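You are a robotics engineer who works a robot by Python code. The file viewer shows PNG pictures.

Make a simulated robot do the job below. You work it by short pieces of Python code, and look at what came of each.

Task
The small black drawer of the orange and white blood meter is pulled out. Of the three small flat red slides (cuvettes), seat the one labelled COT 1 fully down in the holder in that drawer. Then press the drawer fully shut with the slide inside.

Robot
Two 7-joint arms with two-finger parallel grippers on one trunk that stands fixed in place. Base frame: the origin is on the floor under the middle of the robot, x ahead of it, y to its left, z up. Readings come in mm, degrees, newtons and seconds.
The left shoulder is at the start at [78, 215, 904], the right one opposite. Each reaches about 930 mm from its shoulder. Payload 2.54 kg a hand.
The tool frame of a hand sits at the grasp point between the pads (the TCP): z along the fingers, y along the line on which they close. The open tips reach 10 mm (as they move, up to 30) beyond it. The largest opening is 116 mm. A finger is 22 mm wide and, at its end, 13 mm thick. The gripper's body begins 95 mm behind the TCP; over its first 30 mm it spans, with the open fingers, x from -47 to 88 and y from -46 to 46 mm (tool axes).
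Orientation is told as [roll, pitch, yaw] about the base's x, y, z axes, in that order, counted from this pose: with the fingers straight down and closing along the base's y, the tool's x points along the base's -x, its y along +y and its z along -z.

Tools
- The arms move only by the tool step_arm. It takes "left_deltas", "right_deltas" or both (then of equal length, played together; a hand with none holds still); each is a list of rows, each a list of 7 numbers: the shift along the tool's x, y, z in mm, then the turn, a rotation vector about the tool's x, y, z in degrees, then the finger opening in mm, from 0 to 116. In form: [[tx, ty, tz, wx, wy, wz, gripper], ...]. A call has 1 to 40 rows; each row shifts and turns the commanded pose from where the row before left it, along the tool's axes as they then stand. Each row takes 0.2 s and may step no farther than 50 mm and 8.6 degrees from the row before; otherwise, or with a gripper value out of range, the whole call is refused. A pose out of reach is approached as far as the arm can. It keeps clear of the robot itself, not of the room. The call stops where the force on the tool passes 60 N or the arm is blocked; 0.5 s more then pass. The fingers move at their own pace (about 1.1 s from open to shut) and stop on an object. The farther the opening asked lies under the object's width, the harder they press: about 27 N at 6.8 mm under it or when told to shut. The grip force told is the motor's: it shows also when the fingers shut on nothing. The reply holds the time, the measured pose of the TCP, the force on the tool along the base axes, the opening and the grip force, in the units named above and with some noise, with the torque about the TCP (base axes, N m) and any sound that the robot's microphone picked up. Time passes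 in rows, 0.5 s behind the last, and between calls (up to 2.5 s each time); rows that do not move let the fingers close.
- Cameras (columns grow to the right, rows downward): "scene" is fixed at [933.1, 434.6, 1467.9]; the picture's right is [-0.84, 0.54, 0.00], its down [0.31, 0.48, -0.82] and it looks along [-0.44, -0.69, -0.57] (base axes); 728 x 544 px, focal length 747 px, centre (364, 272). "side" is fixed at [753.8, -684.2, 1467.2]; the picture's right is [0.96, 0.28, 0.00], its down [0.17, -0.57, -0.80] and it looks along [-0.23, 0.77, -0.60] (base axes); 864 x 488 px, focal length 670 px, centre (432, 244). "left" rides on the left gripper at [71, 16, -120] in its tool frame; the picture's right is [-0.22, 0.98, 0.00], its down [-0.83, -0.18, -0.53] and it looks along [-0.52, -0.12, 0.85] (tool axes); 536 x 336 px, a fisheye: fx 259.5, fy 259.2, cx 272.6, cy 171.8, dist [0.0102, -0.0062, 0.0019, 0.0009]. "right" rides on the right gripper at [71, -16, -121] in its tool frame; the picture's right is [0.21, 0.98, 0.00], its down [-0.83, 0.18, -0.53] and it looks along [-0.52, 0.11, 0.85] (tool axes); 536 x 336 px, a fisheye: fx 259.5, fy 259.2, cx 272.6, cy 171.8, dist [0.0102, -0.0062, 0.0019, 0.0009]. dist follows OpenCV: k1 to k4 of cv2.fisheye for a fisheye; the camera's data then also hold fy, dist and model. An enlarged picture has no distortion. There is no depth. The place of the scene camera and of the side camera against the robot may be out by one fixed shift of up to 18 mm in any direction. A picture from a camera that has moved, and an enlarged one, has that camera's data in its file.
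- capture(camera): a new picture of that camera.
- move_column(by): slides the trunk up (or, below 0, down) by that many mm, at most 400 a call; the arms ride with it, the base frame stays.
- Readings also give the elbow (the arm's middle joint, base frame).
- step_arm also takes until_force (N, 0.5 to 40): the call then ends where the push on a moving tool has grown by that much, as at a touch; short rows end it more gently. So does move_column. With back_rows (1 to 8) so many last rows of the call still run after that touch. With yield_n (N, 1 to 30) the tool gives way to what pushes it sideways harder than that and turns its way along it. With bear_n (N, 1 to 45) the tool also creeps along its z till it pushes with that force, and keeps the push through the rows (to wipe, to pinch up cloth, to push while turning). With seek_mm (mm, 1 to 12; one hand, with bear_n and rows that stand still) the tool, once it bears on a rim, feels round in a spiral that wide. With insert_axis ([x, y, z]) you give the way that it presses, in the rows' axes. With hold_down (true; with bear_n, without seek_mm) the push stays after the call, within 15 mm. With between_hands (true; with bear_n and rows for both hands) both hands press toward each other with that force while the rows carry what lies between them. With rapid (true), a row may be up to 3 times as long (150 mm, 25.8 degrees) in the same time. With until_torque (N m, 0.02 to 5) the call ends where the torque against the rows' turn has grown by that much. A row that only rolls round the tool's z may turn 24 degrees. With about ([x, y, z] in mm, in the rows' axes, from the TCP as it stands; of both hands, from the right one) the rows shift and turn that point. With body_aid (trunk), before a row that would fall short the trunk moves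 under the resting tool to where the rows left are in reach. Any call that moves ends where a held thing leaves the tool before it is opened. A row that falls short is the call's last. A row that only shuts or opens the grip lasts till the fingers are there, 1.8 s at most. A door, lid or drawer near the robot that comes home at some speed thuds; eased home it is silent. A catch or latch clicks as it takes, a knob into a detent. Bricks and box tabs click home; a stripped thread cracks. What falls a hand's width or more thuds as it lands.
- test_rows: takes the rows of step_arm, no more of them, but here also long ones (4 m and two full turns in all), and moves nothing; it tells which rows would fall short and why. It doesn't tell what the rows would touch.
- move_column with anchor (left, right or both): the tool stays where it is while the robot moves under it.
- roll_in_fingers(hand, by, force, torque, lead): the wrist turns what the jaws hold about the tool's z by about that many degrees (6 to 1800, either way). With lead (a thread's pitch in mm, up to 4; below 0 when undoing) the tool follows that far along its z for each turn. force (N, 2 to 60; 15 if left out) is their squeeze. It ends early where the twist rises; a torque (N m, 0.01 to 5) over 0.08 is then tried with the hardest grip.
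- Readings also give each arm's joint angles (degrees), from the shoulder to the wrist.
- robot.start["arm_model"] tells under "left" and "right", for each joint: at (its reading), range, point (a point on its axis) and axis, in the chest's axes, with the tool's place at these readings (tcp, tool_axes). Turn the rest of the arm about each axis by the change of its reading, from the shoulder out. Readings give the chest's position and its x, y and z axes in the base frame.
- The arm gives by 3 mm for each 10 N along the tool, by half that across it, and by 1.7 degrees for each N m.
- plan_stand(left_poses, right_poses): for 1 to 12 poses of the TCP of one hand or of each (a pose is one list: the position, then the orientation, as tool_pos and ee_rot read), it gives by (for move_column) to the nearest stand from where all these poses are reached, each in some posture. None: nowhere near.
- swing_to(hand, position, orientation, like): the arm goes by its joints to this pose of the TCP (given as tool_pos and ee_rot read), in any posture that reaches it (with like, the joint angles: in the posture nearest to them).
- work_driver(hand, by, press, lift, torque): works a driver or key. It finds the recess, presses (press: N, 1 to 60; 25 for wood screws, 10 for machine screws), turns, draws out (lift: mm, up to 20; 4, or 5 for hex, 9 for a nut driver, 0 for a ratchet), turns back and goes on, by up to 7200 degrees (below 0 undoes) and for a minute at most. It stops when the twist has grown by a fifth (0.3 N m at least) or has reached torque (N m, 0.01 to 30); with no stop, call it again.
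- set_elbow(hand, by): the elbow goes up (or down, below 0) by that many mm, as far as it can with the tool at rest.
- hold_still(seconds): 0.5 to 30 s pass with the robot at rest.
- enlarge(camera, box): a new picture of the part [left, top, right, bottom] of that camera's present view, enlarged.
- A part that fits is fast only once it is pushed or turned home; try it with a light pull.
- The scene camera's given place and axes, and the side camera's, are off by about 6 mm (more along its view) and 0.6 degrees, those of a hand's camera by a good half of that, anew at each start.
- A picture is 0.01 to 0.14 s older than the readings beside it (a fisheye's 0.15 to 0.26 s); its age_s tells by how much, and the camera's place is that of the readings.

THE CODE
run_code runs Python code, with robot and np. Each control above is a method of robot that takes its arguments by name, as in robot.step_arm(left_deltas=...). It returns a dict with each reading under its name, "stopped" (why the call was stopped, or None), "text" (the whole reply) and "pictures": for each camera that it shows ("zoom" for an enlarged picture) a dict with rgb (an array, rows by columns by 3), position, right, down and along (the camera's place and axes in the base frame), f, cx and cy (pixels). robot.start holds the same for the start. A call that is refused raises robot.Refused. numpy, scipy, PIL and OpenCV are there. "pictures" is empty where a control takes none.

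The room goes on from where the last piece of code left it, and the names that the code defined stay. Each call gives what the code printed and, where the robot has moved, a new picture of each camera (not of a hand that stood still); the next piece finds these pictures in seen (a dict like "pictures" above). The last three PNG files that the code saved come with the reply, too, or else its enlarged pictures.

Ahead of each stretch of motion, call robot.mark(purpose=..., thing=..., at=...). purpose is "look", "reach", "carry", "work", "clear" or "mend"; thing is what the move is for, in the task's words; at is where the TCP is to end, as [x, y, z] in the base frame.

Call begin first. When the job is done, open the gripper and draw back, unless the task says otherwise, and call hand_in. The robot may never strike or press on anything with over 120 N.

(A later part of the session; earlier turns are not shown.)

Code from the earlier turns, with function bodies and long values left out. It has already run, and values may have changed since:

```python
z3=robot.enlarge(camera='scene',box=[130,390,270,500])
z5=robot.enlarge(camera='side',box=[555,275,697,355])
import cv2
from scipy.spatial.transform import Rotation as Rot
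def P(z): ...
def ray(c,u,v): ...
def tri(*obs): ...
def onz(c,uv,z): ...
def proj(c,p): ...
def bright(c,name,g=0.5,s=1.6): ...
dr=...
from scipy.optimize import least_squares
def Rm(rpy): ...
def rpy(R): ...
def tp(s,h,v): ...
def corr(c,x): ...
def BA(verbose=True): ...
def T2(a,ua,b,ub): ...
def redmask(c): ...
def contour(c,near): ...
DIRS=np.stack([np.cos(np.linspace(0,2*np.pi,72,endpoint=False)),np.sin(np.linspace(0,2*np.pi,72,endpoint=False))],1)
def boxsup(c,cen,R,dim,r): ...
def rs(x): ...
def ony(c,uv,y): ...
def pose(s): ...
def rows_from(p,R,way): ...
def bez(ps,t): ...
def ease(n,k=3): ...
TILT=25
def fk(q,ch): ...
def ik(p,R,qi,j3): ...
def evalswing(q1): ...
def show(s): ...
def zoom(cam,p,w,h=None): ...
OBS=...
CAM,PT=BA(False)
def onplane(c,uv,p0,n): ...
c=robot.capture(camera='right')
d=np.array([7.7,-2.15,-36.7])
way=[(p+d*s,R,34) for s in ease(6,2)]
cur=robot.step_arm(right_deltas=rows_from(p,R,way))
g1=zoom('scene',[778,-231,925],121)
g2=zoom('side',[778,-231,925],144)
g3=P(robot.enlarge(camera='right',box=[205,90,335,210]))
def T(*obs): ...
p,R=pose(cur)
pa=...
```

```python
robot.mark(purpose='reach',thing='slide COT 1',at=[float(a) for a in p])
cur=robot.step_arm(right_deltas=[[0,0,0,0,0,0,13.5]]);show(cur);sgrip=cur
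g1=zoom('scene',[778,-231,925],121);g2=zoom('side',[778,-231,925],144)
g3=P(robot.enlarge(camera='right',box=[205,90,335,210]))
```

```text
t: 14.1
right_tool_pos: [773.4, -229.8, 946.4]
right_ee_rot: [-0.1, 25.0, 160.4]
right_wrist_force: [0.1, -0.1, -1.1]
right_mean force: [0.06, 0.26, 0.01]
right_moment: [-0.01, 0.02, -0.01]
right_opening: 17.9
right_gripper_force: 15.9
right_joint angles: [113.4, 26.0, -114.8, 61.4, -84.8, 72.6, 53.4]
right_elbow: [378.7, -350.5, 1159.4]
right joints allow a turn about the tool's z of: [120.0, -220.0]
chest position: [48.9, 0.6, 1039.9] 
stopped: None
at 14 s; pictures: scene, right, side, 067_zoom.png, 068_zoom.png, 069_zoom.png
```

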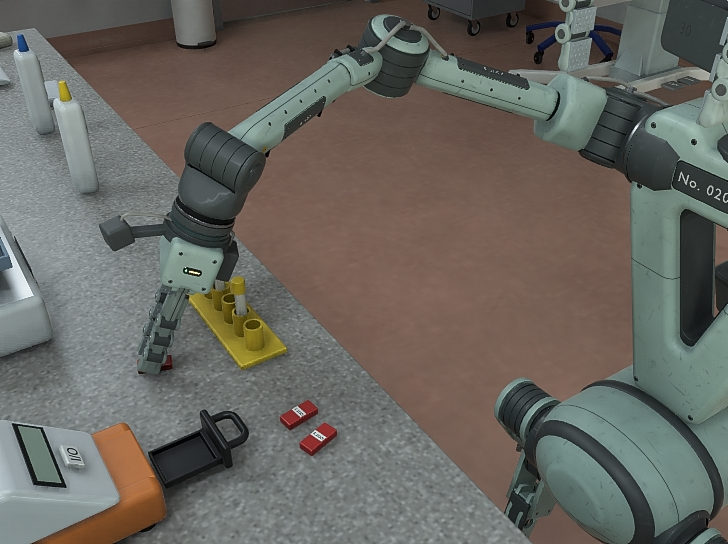

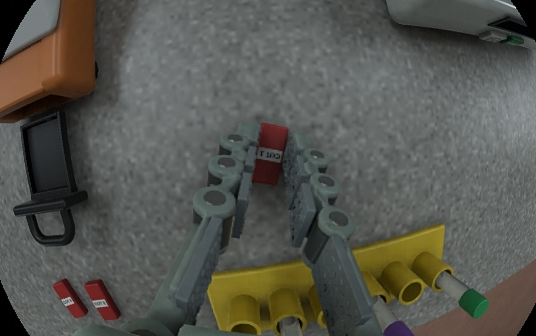

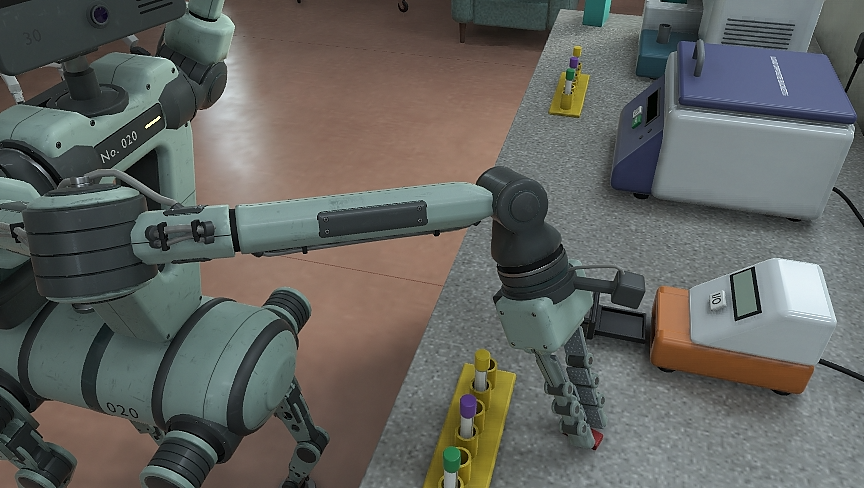

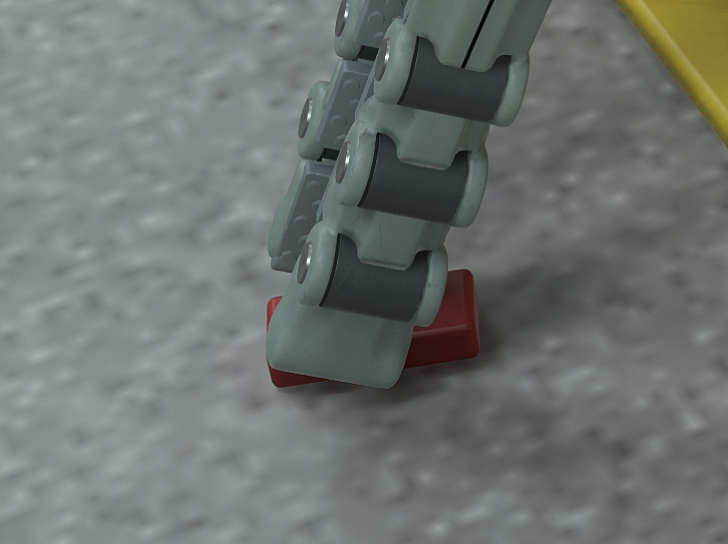

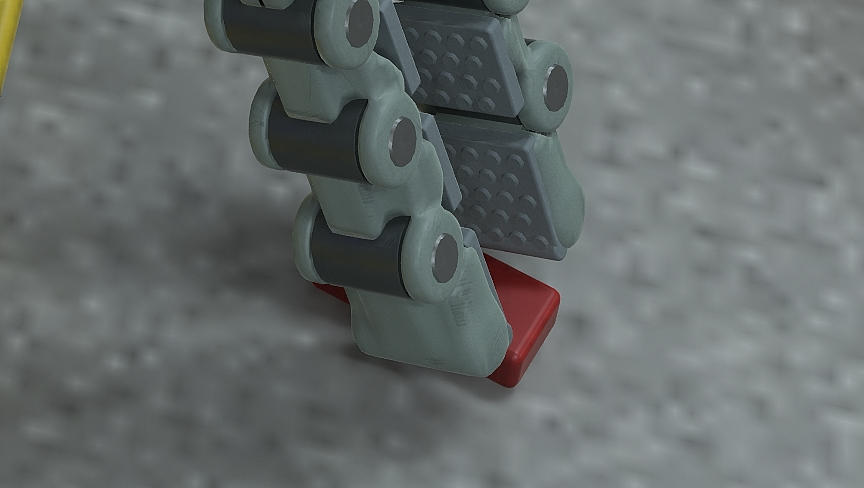

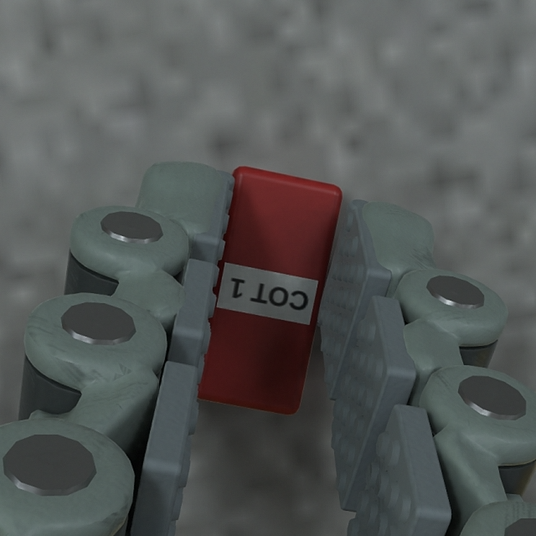

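```python
TR={k:T2(P(z3),np.array(a)/2,P(z5),np.array(b)/2)[0] for k,(a,b) in dr.items()}
tc=np.mean([TR[k] for k in ['top meter -y','top meter +y','neck -y','neck +y']],0);print('tray',tc)
p,R=pose(cur);top=PT['C1']+[0.2,0.6,0];off=R.T@(top-p);print(off)
end=tc+[0,0,9+12]
way=[]
for s in ease(16,3):
    w=np.clip((s-0.12)/0.7,0,1);w=w*w*(3-2*w)
    Q=Rm([0,TILT,160.4+w*19.6]);q=bez([top,top+[0,0,75],end+[0,-45,45],end+[0,0,25],end],s)
    way.append((q-Q@off,Q,13.5));print(q)
rows=rows_from(p,R,way);t=robot.test_rows(right_deltas=rows)['text'];print(t)
if 'every row' in t:
    robot.mark(purpose='carry',thing='slide COT 1',at=[float(a) for a in way[-1][0]])
    cur=robot.step_arm(right_deltas=rows);show(cur);print(way[-1][0])
    h1=zoom('scene',tc+[0,0,10],130);h2=zoom('side',tc+[0,0,10],144)
    h3=P(robot.enlarge(camera='right',box=[205,90,335,210]))
```

```text
tray [807.21 -69.6  931.36]
[-6.58 -1.45 27.91]
[ 779.46 -230.09  923.94]
[ 779.91 -228.17  934.26]
[ 781.29 -222.21  947.56]
[ 784.1  -209.68  961.57]
[ 787.59 -193.45  971.75]
[ 791.36 -175.03  978.54]
[ 795.09 -155.73  982.36]
[ 798.52 -136.71  983.6 ]
[ 801.46 -118.93  982.64]
[ 803.79 -103.18  979.82]
[805.47 -90.07 975.48]
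[806.53 -80.03 969.9 ]
[807.05 -73.32 963.38]
[807.19 -70.52 958.02]
[807.2  -69.7  954.27]
[807.21 -69.6  952.36]
every row is in reach
t: 17.6
right_tool_pos: [802.3, -70.3, 981.0]
right_ee_rot: [-0.1, 24.8, 179.9]
right_wrist_force: [0.0, -0.4, -0.6]
right_moment: [0.0, 0.04, 0.05]
right_opening: 17.9
right_gripper_force: 15.5
right_joint angles: [109.8, 6.8, -106.7, 41.3, -80.1, 74.9, 34.0]
right_elbow: [409.0, -238.9, 1152.4]
right joints allow a turn about the tool's z of: [140.0, -200.0]
chest position: [48.9, 0.5, 1039.9] 
stopped: None
[801.37 -71.05 980.43]
at 18 s; pictures: scene, right, side, 073_zoom.png, 074_zoom.png, 075_zoom.png
```

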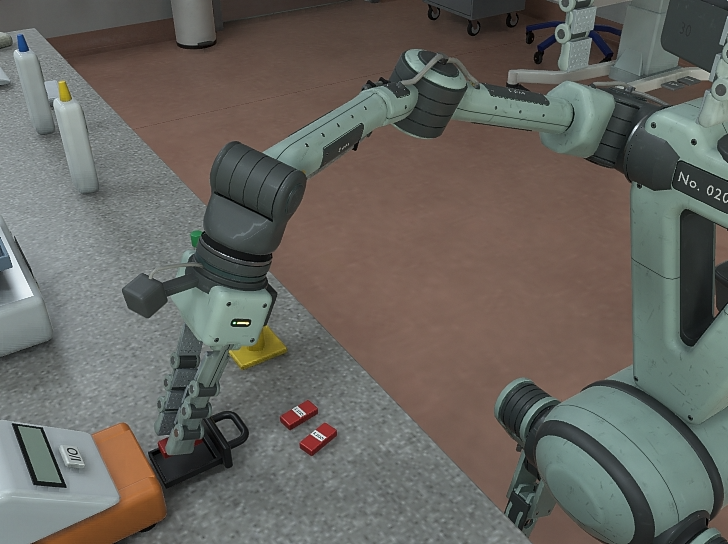

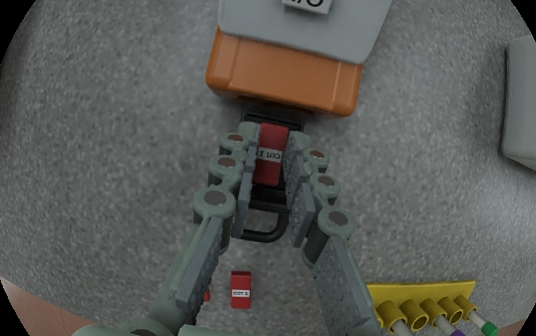

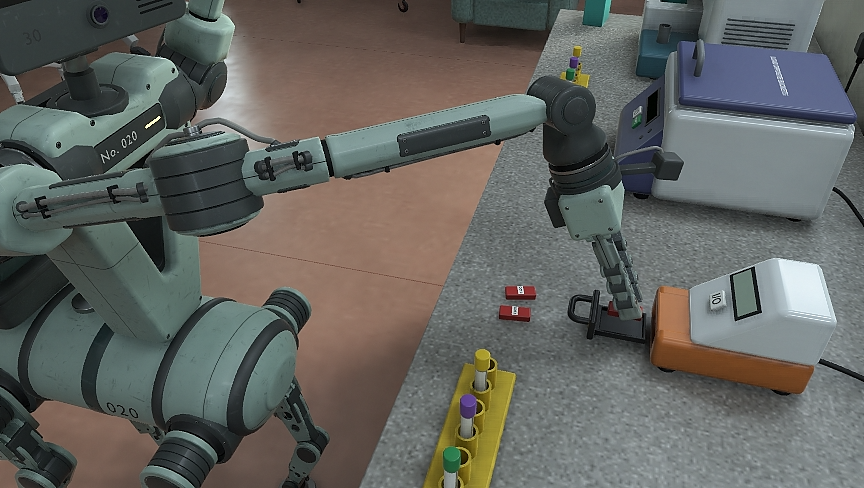

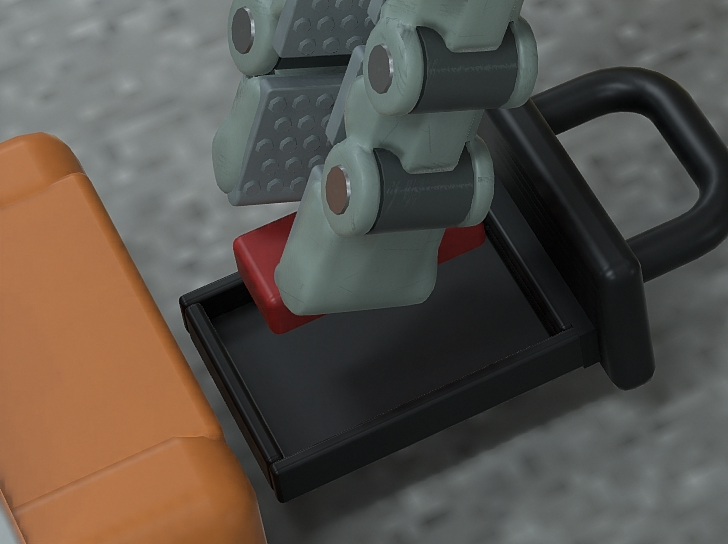

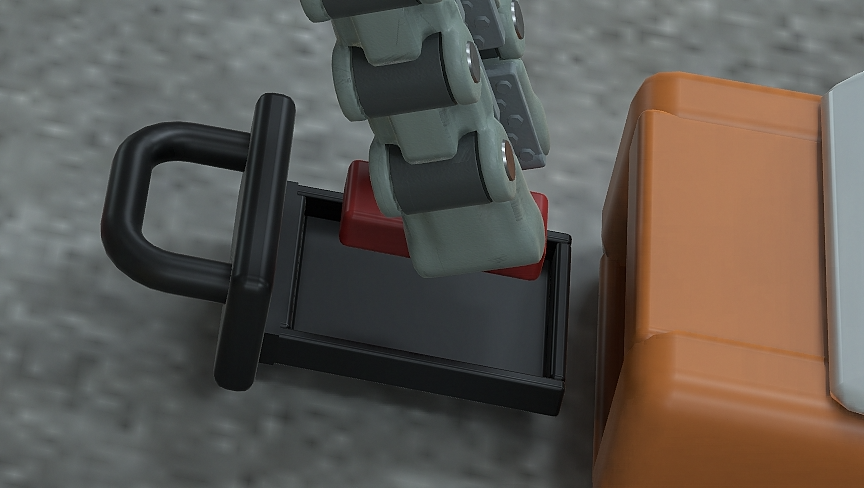

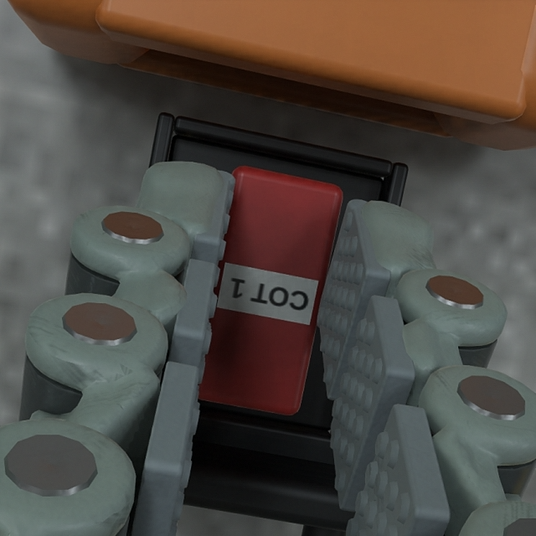

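```python
def redmask(c):
    im=c['rgb'].astype(float);m=((im[...,0]>1.8*im[...,1])&(im[...,0]>1.7*im[...,2])&(im[...,0]>40)&(im[...,1]<1.15*im[...,2]+3)).astype(np.uint8)
    m=cv2.morphologyEx(m,cv2.MORPH_OPEN,np.ones((3,3),np.uint8))
    n,l,s,_=cv2.connectedComponentsWithStats(m)
    return np.isin(l,[i for i in range(1,n) if s[i,4]>80]).astype(np.uint8)
def fitslide(a,b,x0):
    cs=[corr(a,CAM['scene']),corr(b,CAM['side'])];sup=[(contour(c,None)@DIRS.T).max(0)+0.5 for c in cs]
    f=lambda x:np.concatenate([boxsup(c,x[:3],Rot.from_euler('z',x[3],degrees=True).as_matrix(),[38,18,9],1.6)-s for c,s in zip(cs,sup)])
    s=least_squares(f,x0,loss='soft_l1');s=least_squares(f,s.x,loss='cauchy');return s.x,np.median(abs(s.fun))
x,e=fitslide(h1,h2,[807,-70,948,0]);print(x,e,x[:3]-tc)
print(T(('scene',h1,(179,296)),('side',h2,(565,387))),TR['top meter -y'])
for k,o in {'padA':[('side',h2,(542,166)),('right',h3,(236,176))],'padB':[('scene',h1,(235,205)),('right',h3,(348,200))]}.items():
    q,e=T(*o);print(k,q,e,q-pose(cur)[1][:,0]*21.8)
```

```text
[807.54 -70.29 949.12   0.47] 0.7141393776790323 [ 0.33 -0.69 17.76]
(array([834.2 , -92.01, 931.55]), array([0.08, 0.08])) [834.05 -91.74 931.56]
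padA [824.3  -61.89 959.77] [0.51 0.51] [804.51 -61.86 950.62]
padB [824.45 -79.58 959.28] [0.23 0.23] [804.66 -79.55 950.14]
at 18 s; pictures: none, as the robot has not moved
```

```python
p,R=pose(cur)
way=[(p+np.array([-0.4,0.6,0])*min(1,z/8)+[0,0,-z],R,13.5) for z in (4,8,12,15,16.5,17.5,18.5,19.3,20)]
robot.mark(purpose='carry',thing='slide COT 1',at=[float(a) for a in way[-1][0]])
cur=robot.step_arm(right_deltas=rows_from(p,R,way),until_force=3);show(cur)
h1=zoom('scene',tc+[0,0,10],130);h2=zoom('side',tc+[0,0,10],144)
h3=P(robot.enlarge(camera='right',box=[205,90,335,210]))
x,e=fitslide(h1,h2,[807,-70,930,0]);print(x,e,x[:3]-tc)
```

```text
t: 20.2
right_tool_pos: [801.0, -69.6, 962.0]
right_ee_rot: [0.0, 25.0, 180.0]
right_wrist_force: [-0.2, 0.0, -0.3]
right_moment: [-0.02, -0.01, -0.01]
right_opening: 17.9
right_gripper_force: 15.7
right_joint angles: [109.3, 7.5, -109.0, 43.7, -79.3, 72.4, 35.5]
right_elbow: [409.7, -240.4, 1147.9]
right joints allow a turn about the tool's z of: [140.0, -200.0]
chest position: [48.8, 0.6, 1040.0]
stopped in row 9 (right hand): the force on the tool changed by as much as was asked; the commanded pose now lies on the row's line, as far along as the tool got 
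stopped: stopped in row 9 (right hand): the force on the tool changed by as much as was asked; the commanded pose now lies on the row's line, as far along as the tool got
[808.72 -71.   931.36   9.07] 5.746326958413405 [ 1.51 -1.4   0.  ]
at 20 s; pictures: scene, right, side, 078_zoom.png, 079_zoom.png, 080_zoom.png
```

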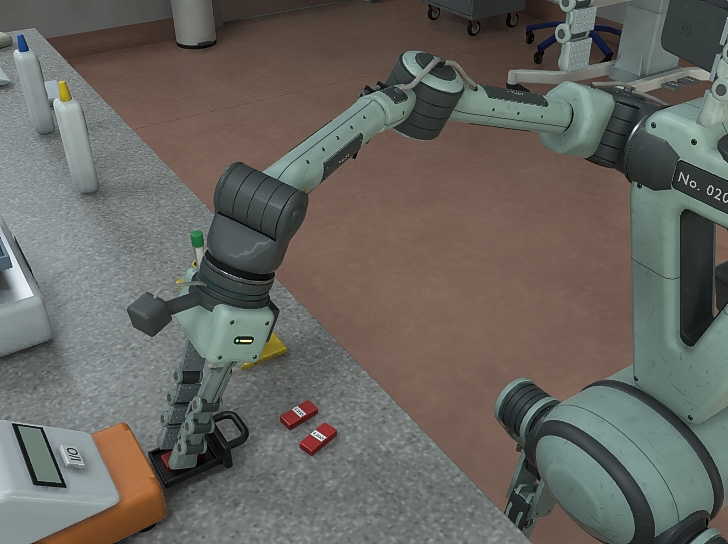

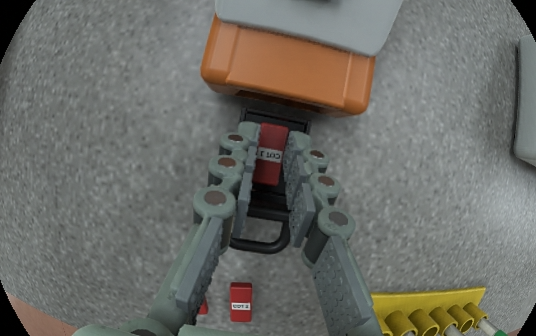

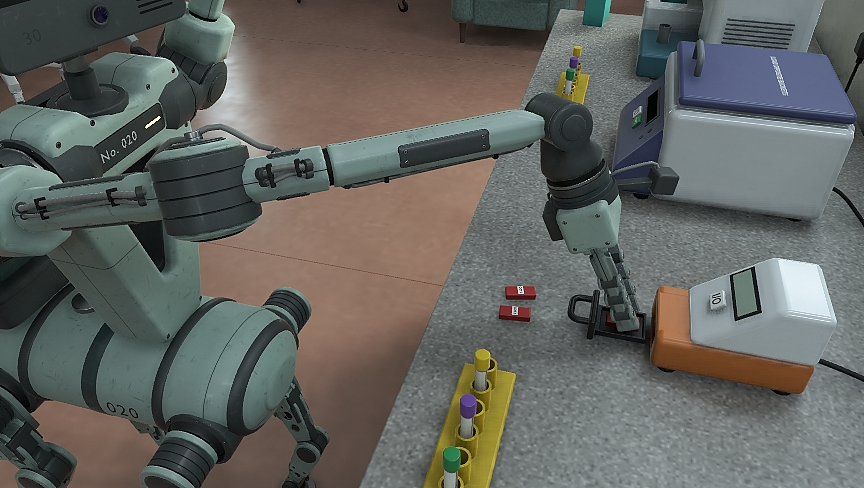

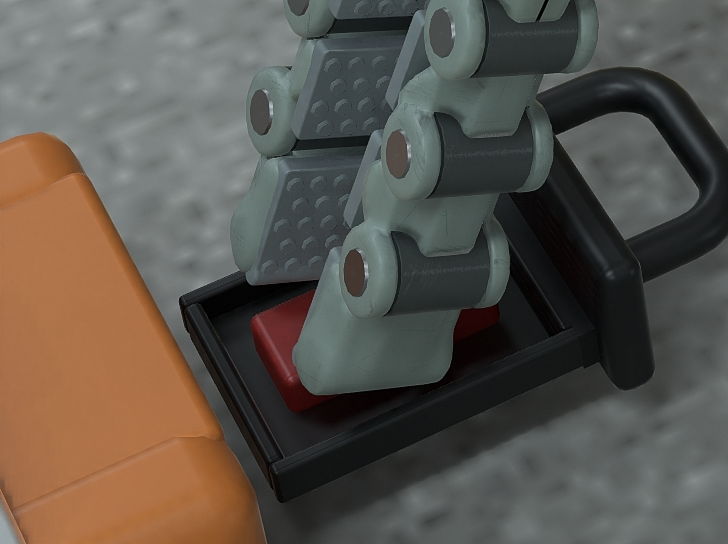

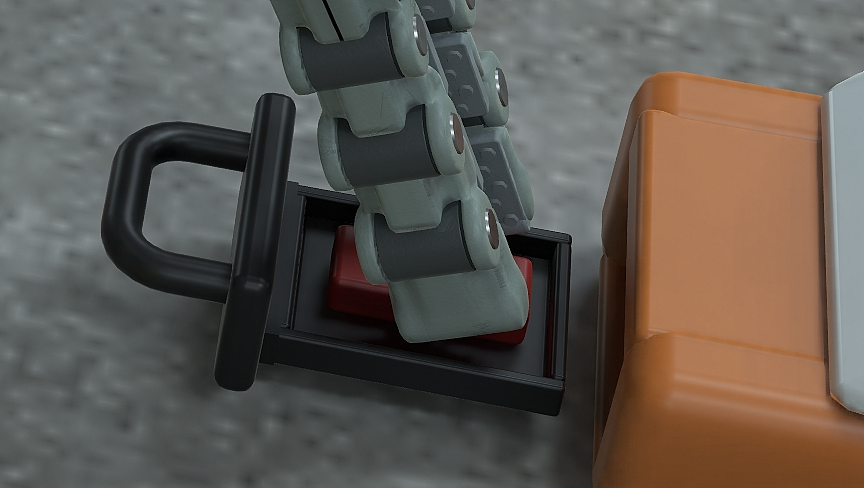

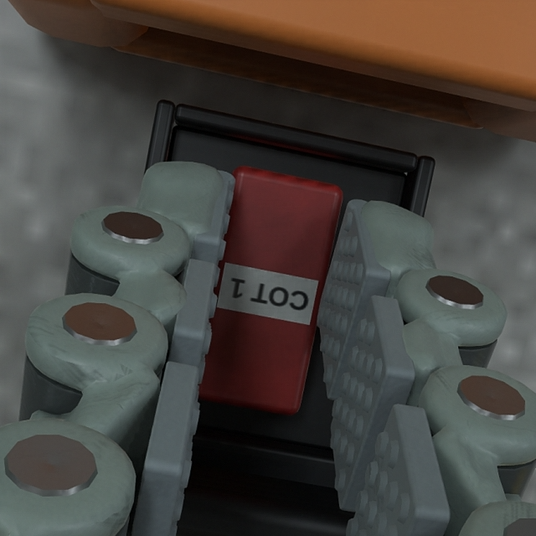

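```python
p,R=pose(cur)
way=[(p,R,23),(p+[0,0,3],R,23),(p+[-0.5,0,11],R,23),(p+[-3,0,21],R,23),(p+[-8,0,29],R,23)]
robot.mark(purpose='clear',thing='slide COT 1',at=[float(a) for a in way[-1][0]])
cur=robot.step_arm(right_deltas=rows_from(p,R,way));show(cur)
h1=zoom('scene',tc+[-10,0,10],150);h2=zoom('side',tc+[0,0,10],144)
h3=P(robot.enlarge(camera='right',box=[205,70,335,210]))
```

```text
t: 22.3
right_tool_pos: [792.1, -70.2, 992.7]
right_ee_rot: [0.0, 25.0, 180.0]
right_wrist_force: [-0.6, -0.1, -0.1]
right_moment: [-0.01, -0.03, 0.0]
right_opening: 23.5
right_gripper_force: 0.0
right_joint angles: [111.8, 7.9, -108.1, 44.4, -78.7, 74.8, 35.6]
right_elbow: [406.9, -242.6, 1164.4]
right joints allow a turn about the tool's z of: [140.0, -200.0]
chest position: [49.0, 0.7, 1040.0] 
stopped: None
at 22 s; pictures: scene, right, side, 083_zoom.png, 084_zoom.png, 085_zoom.png
```

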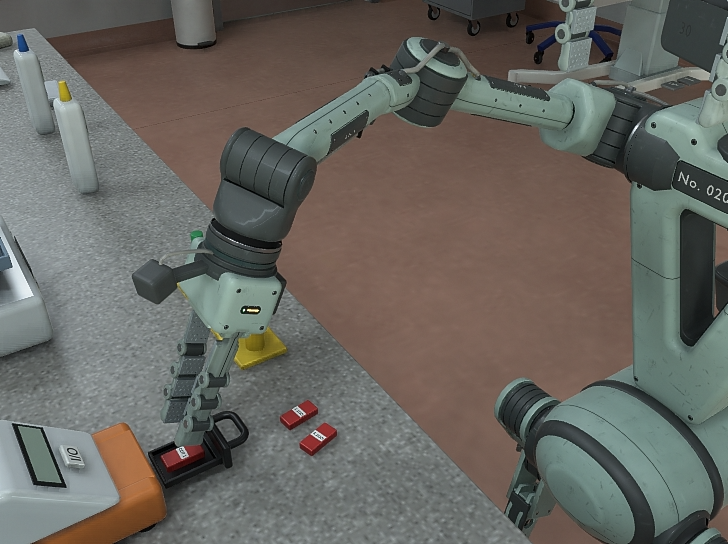

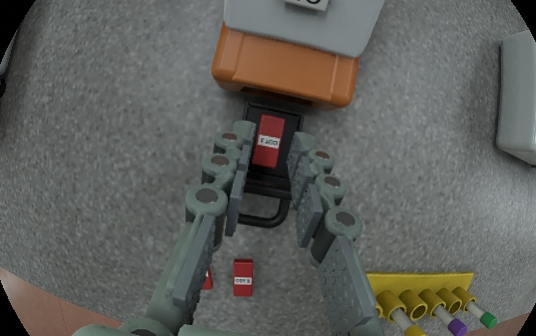

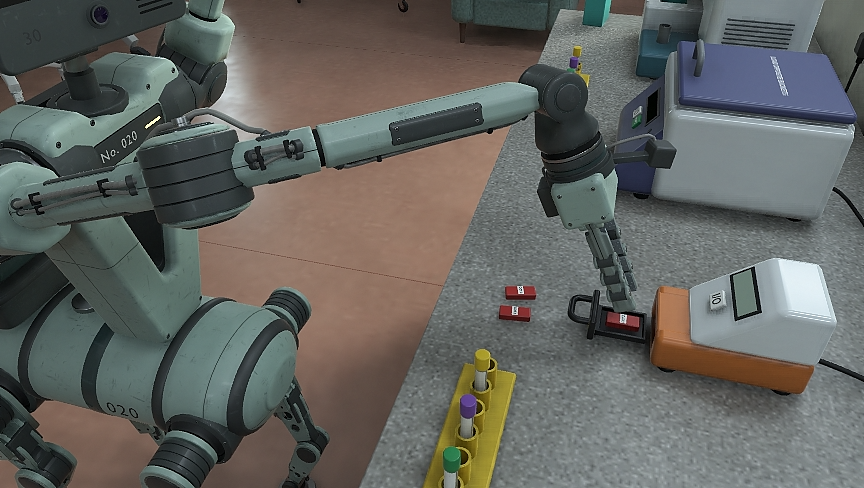

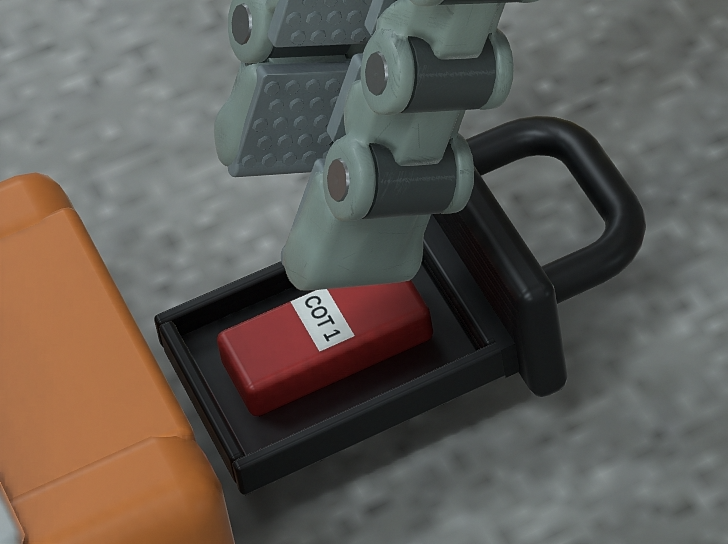

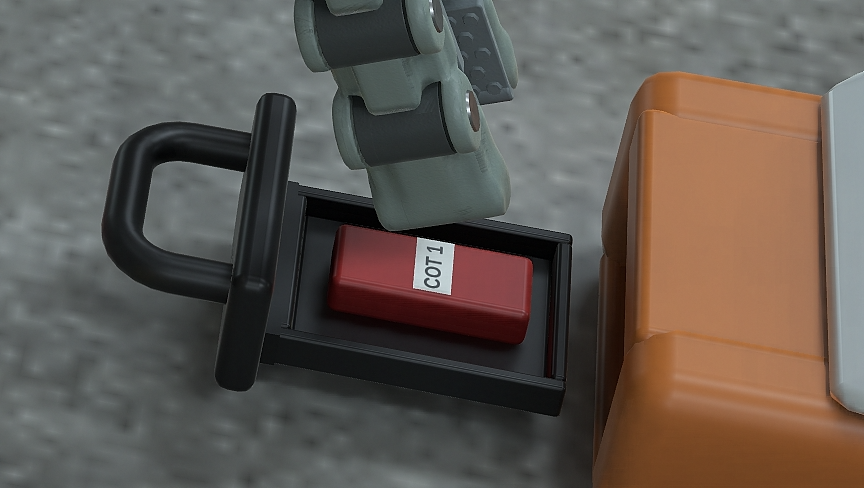

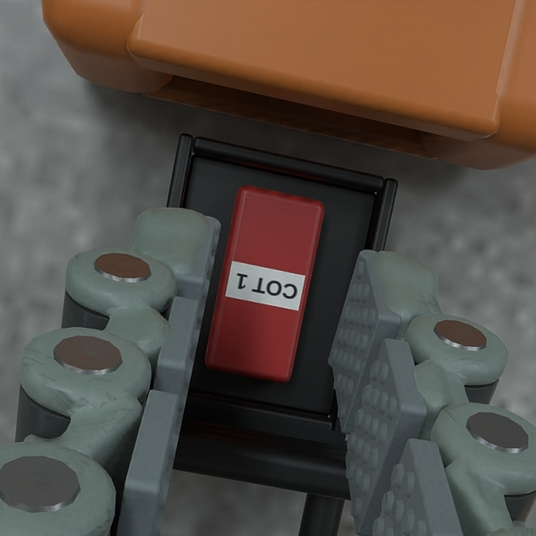

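```python
for a,b in [((291,300),(450,295)),((319,352),(455,244)),((354,336),(417,237))]: print(T(('scene',h1,a),('side',h2,b)))
print('floor',ony(corr(P(z5),CAM['side']),(570/2,431/2),TR['in top front +y'][1]))
print('handle front',onz(corr(h2,CAM['side']),(108,180),937.2))
p,R=pose(cur);Rp=Rm([0,TILT,180]);pp=np.array([712,-69.6,951])
way=[(bez([p,p+[-45,0,4],pp+[0,0,48],pp],s),Rp,max(0,23*(1-1.6*s))) for s in ease(10,2)]
for q,Q,g in way: print(q+Q@[-11,0,30],q+Q@[11,0,30],round(g,1))
rows=rows_from(p,R,way);t=robot.test_rows(right_deltas=rows)['text'];print(t)
if 'every row' in t:
    robot.mark(purpose='reach',thing='drawer of the blood meter',at=[float(a) for a in pp])
    cur=robot.step_arm(right_deltas=rows);show(cur)
    h1=zoom('scene',[760,-70,935],170);h2=zoom('side',[760,-70,935],190)
    h3=P(robot.enlarge(camera='right',box=[195,20,355,190]))
```

```text
(array([811.19, -76.88, 935.85]), array([0.05, 0.05]))
(array([811.48, -61.45, 935.71]), array([0.01, 0.01]))
(array([804.18, -61.51, 935.73]), array([0.08, 0.08]))
floor [783.04 -49.55 925.51]
handle front [743.02 -63.32 937.2 ]
[789.24 -70.2  961.35] [809.18 -70.2  970.65] 21.5
[778.45 -70.17 962.19] [798.39 -70.17 971.48] 18.4
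[763.31 -70.11 962.78] [783.25 -70.11 972.08] 13.8
[749.69 -70.01 962.08] [769.63 -70.01 971.38] 9.2
[737.88 -69.9  959.51] [757.82 -69.9  968.81] 4.6
[728.19 -69.79 954.5 ] [748.13 -69.79 963.8 ] 0
[720.9  -69.69 946.49] [740.84 -69.69 955.79] 0
[716.31 -69.63 934.9 ] [736.24 -69.63 944.2 ] 0
[714.89 -69.6  924.9 ] [734.83 -69.6  934.2 ] 0
[714.71 -69.6  919.16] [734.65 -69.6  928.46] 0
every row is in reach
t: 24.7
right_tool_pos: [713.3, -67.9, 950.7]
right_ee_rot: [0.2, 25.0, -180.1]
right_wrist_force: [0.2, -0.4, 0.6]
right_moment: [-0.01, -0.01, 0.01]
right_opening: 0.1
right_gripper_force: 22.3
right_joint angles: [115.7, 20.0, -110.7, 75.5, -84.0, 70.7, 54.3]
right_elbow: [382.8, -318.7, 1179.4]
right joints allow a turn about the tool's z of: [120.0, -220.0]
chest position: [48.9, 0.6, 1040.0] 
stopped: None
at 25 s; pictures: scene, right, side, 089_zoom.png, 090_zoom.png, 091_zoom.png
```

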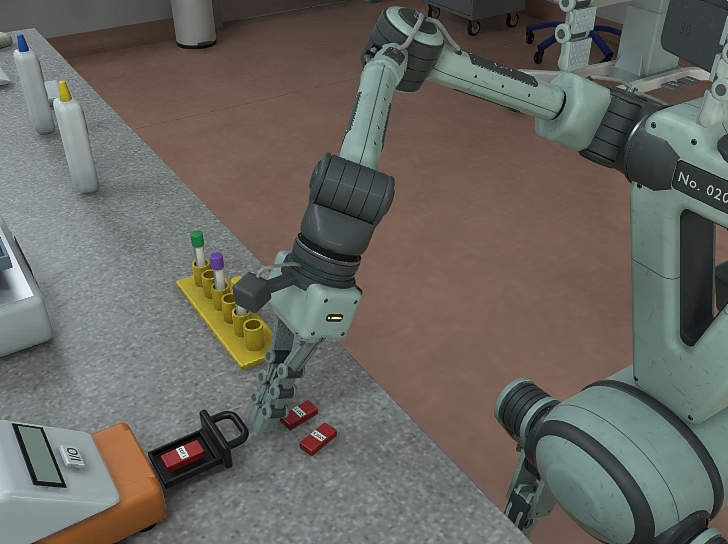

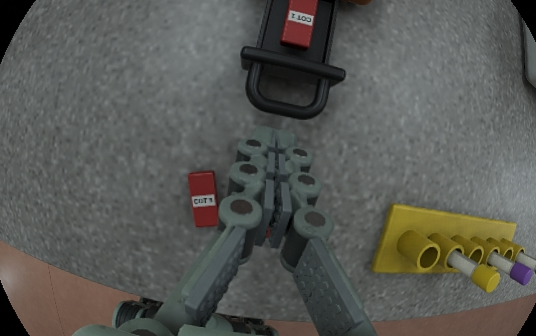

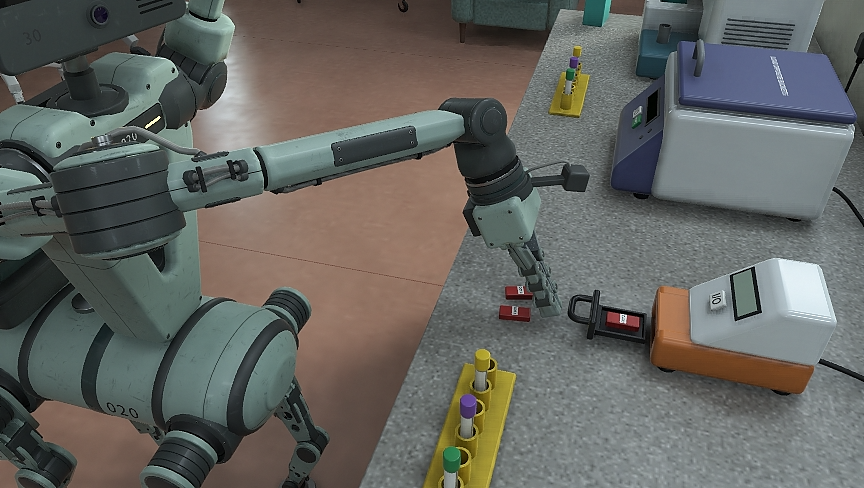

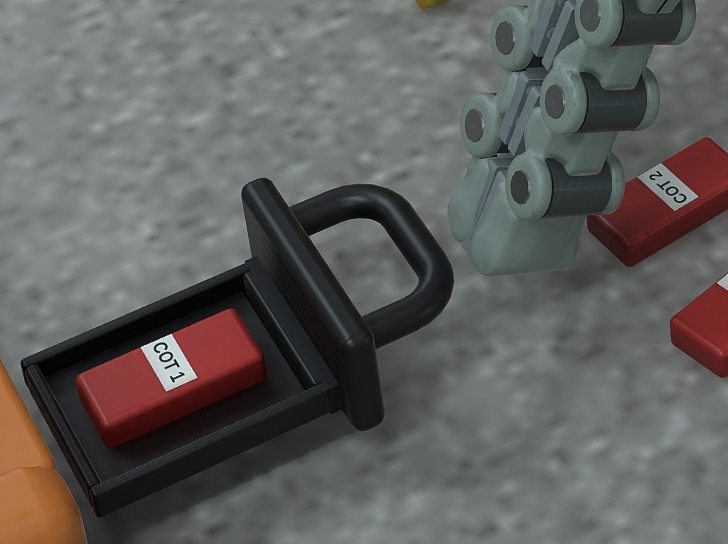

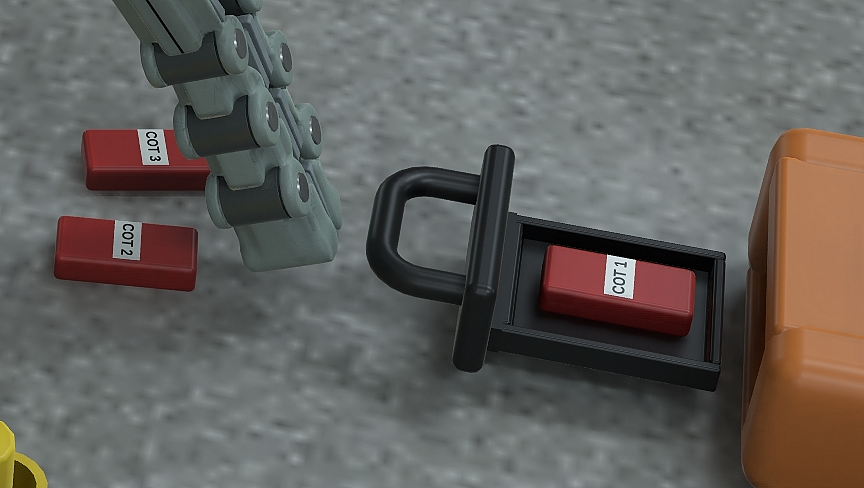

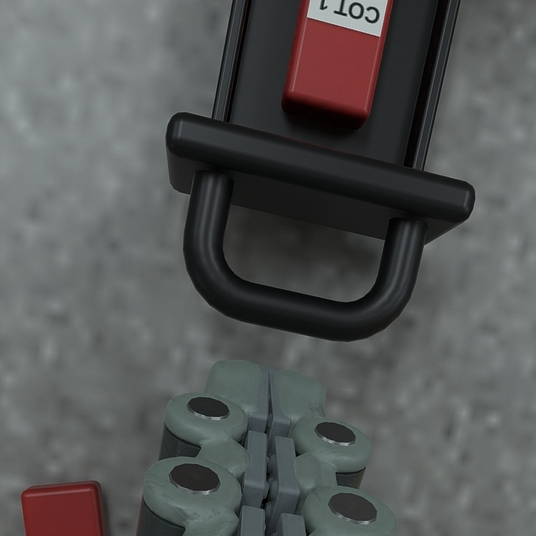

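```python
p,R=pose(cur);xs=[3]+list(range(8,69,5))+[71,73,75,76.5,78,79.5,81,82,83,84]
way=[(p+[x,-1.2*min(1,x/10),0],R,0) for x in xs]
rows=rows_from(p,R,way);t=robot.test_rows(right_deltas=rows)['text'];print(t)
if 'every row' in t:
    robot.mark(purpose='work',thing='drawer of the blood meter',at=[float(p[0]+80),-69.1,float(p[2])])
    cur=robot.step_arm(right_deltas=rows,until_force=8);show(cur)
    h1=zoom('scene',[830,-70,940],150);h2=zoom('side',tc+[0,0,10],144)
    h3=P(robot.enlarge(camera='right',box=[195,20,355,190]))
```

```text
every row is in reach
t: 29.6
right_tool_pos: [791.1, -68.2, 948.7]
right_ee_rot: [0.2, 25.0, -180.0]
right_wrist_force: [0.4, 0.4, -0.4]
right_moment: [-0.02, -0.01, -0.02]
right_opening: 0.1
right_gripper_force: 22.8
right_joint angles: [109.0, 10.0, -108.5, 49.7, -81.7, 71.6, 39.2]
right_elbow: [408.7, -257.3, 1144.3]
right joints allow a turn about the tool's z of: [130.0, -210.0]
chest position: [48.8, 0.7, 1040.0]
heard: click
stopped in row 22 (right hand): the force on the tool changed by as much as was asked; the commanded pose now lies on the row's line, as far along as the tool got 
stopped: stopped in row 22 (right hand): the force on the tool changed by as much as was asked; the commanded pose now lies on the row's line, as far along as the tool got
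at 30 s; pictures: scene, right, side, 095_zoom.png, 096_zoom.png, 097_zoom.png
```

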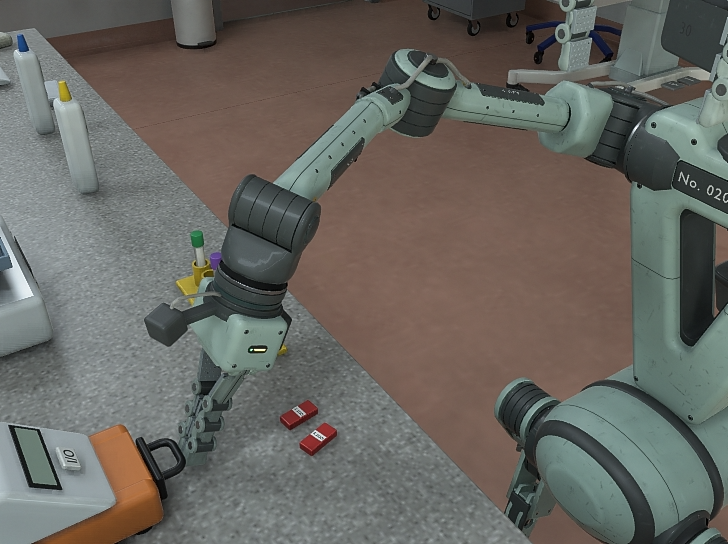

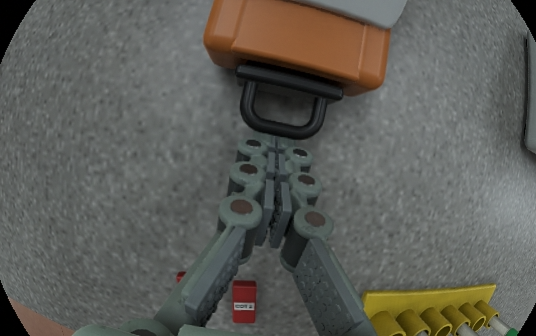

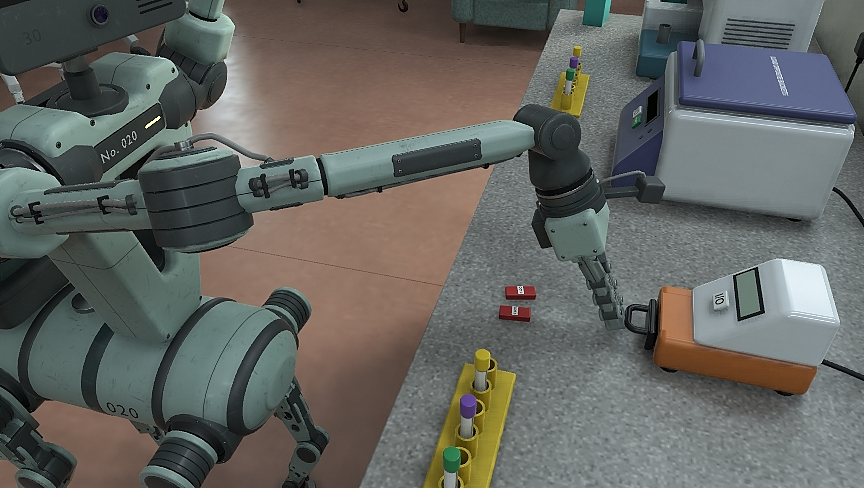

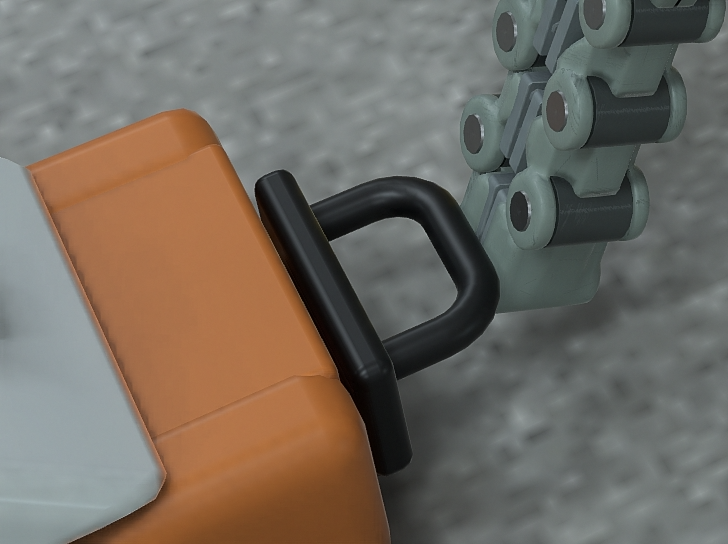

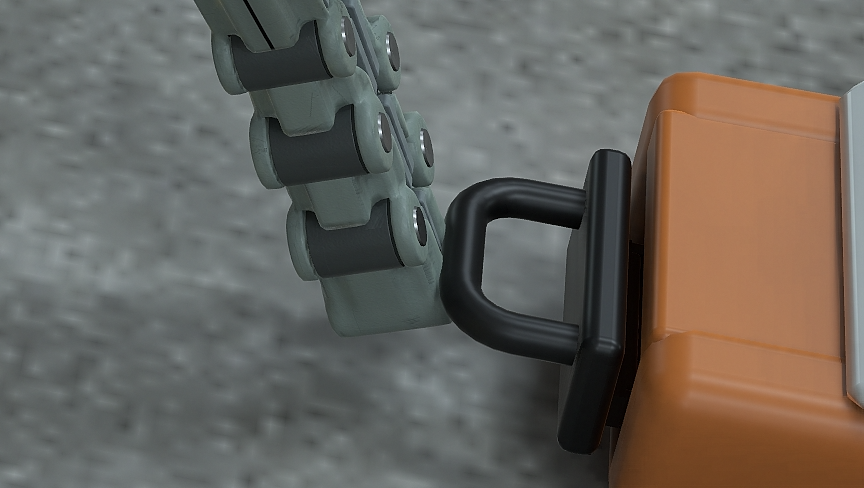

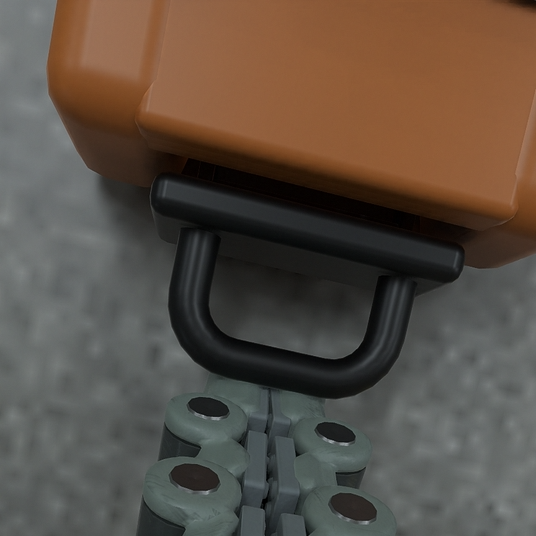

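```python
k1=zoom('side',[840,-70,935],110);k2=zoom('scene',[840,-70,935],100)
k3=P(robot.enlarge(camera='right',box=[225,45,355,125]))
bright(k1,'a.png',0.45,1.6);bright(k2,'b.png',0.45,1.6);bright(k3,'c.png',0.45,2)
print('plate',T(('scene',h1,(272,175)),('side',h2,(603,342))),TR['plate top -y'])
print('plate',T(('scene',h1,(378,366)),('side',h2,(611,151))),TR['plate top +y'])
print('meter',T(('scene',h1,(217,144)),('side',h2,(660,332))),TR['meter top -y'])
print('meter',T(('scene',h1,(331,375)),('side',h2,(667,111))),TR['meter top +y'])
```

```text
plate (array([838.18, -96.63, 948.78]), array([0.09, 0.09])) [772.79 -97.58 948.69]
plate (array([838.14, -40.14, 948.9 ]), array([0.33, 0.33])) [772.83 -41.72 948.91]
meter (array([ 846.34, -101.17,  957.95]), array([0.31, 0.31])) [ 843.64 -101.7   958.25]
meter (array([847.31, -35.2 , 957.44]), array([0.16, 0.16])) [844.18 -36.21 957.65]
at 30 s; pictures: a.png, b.png, c.png
```

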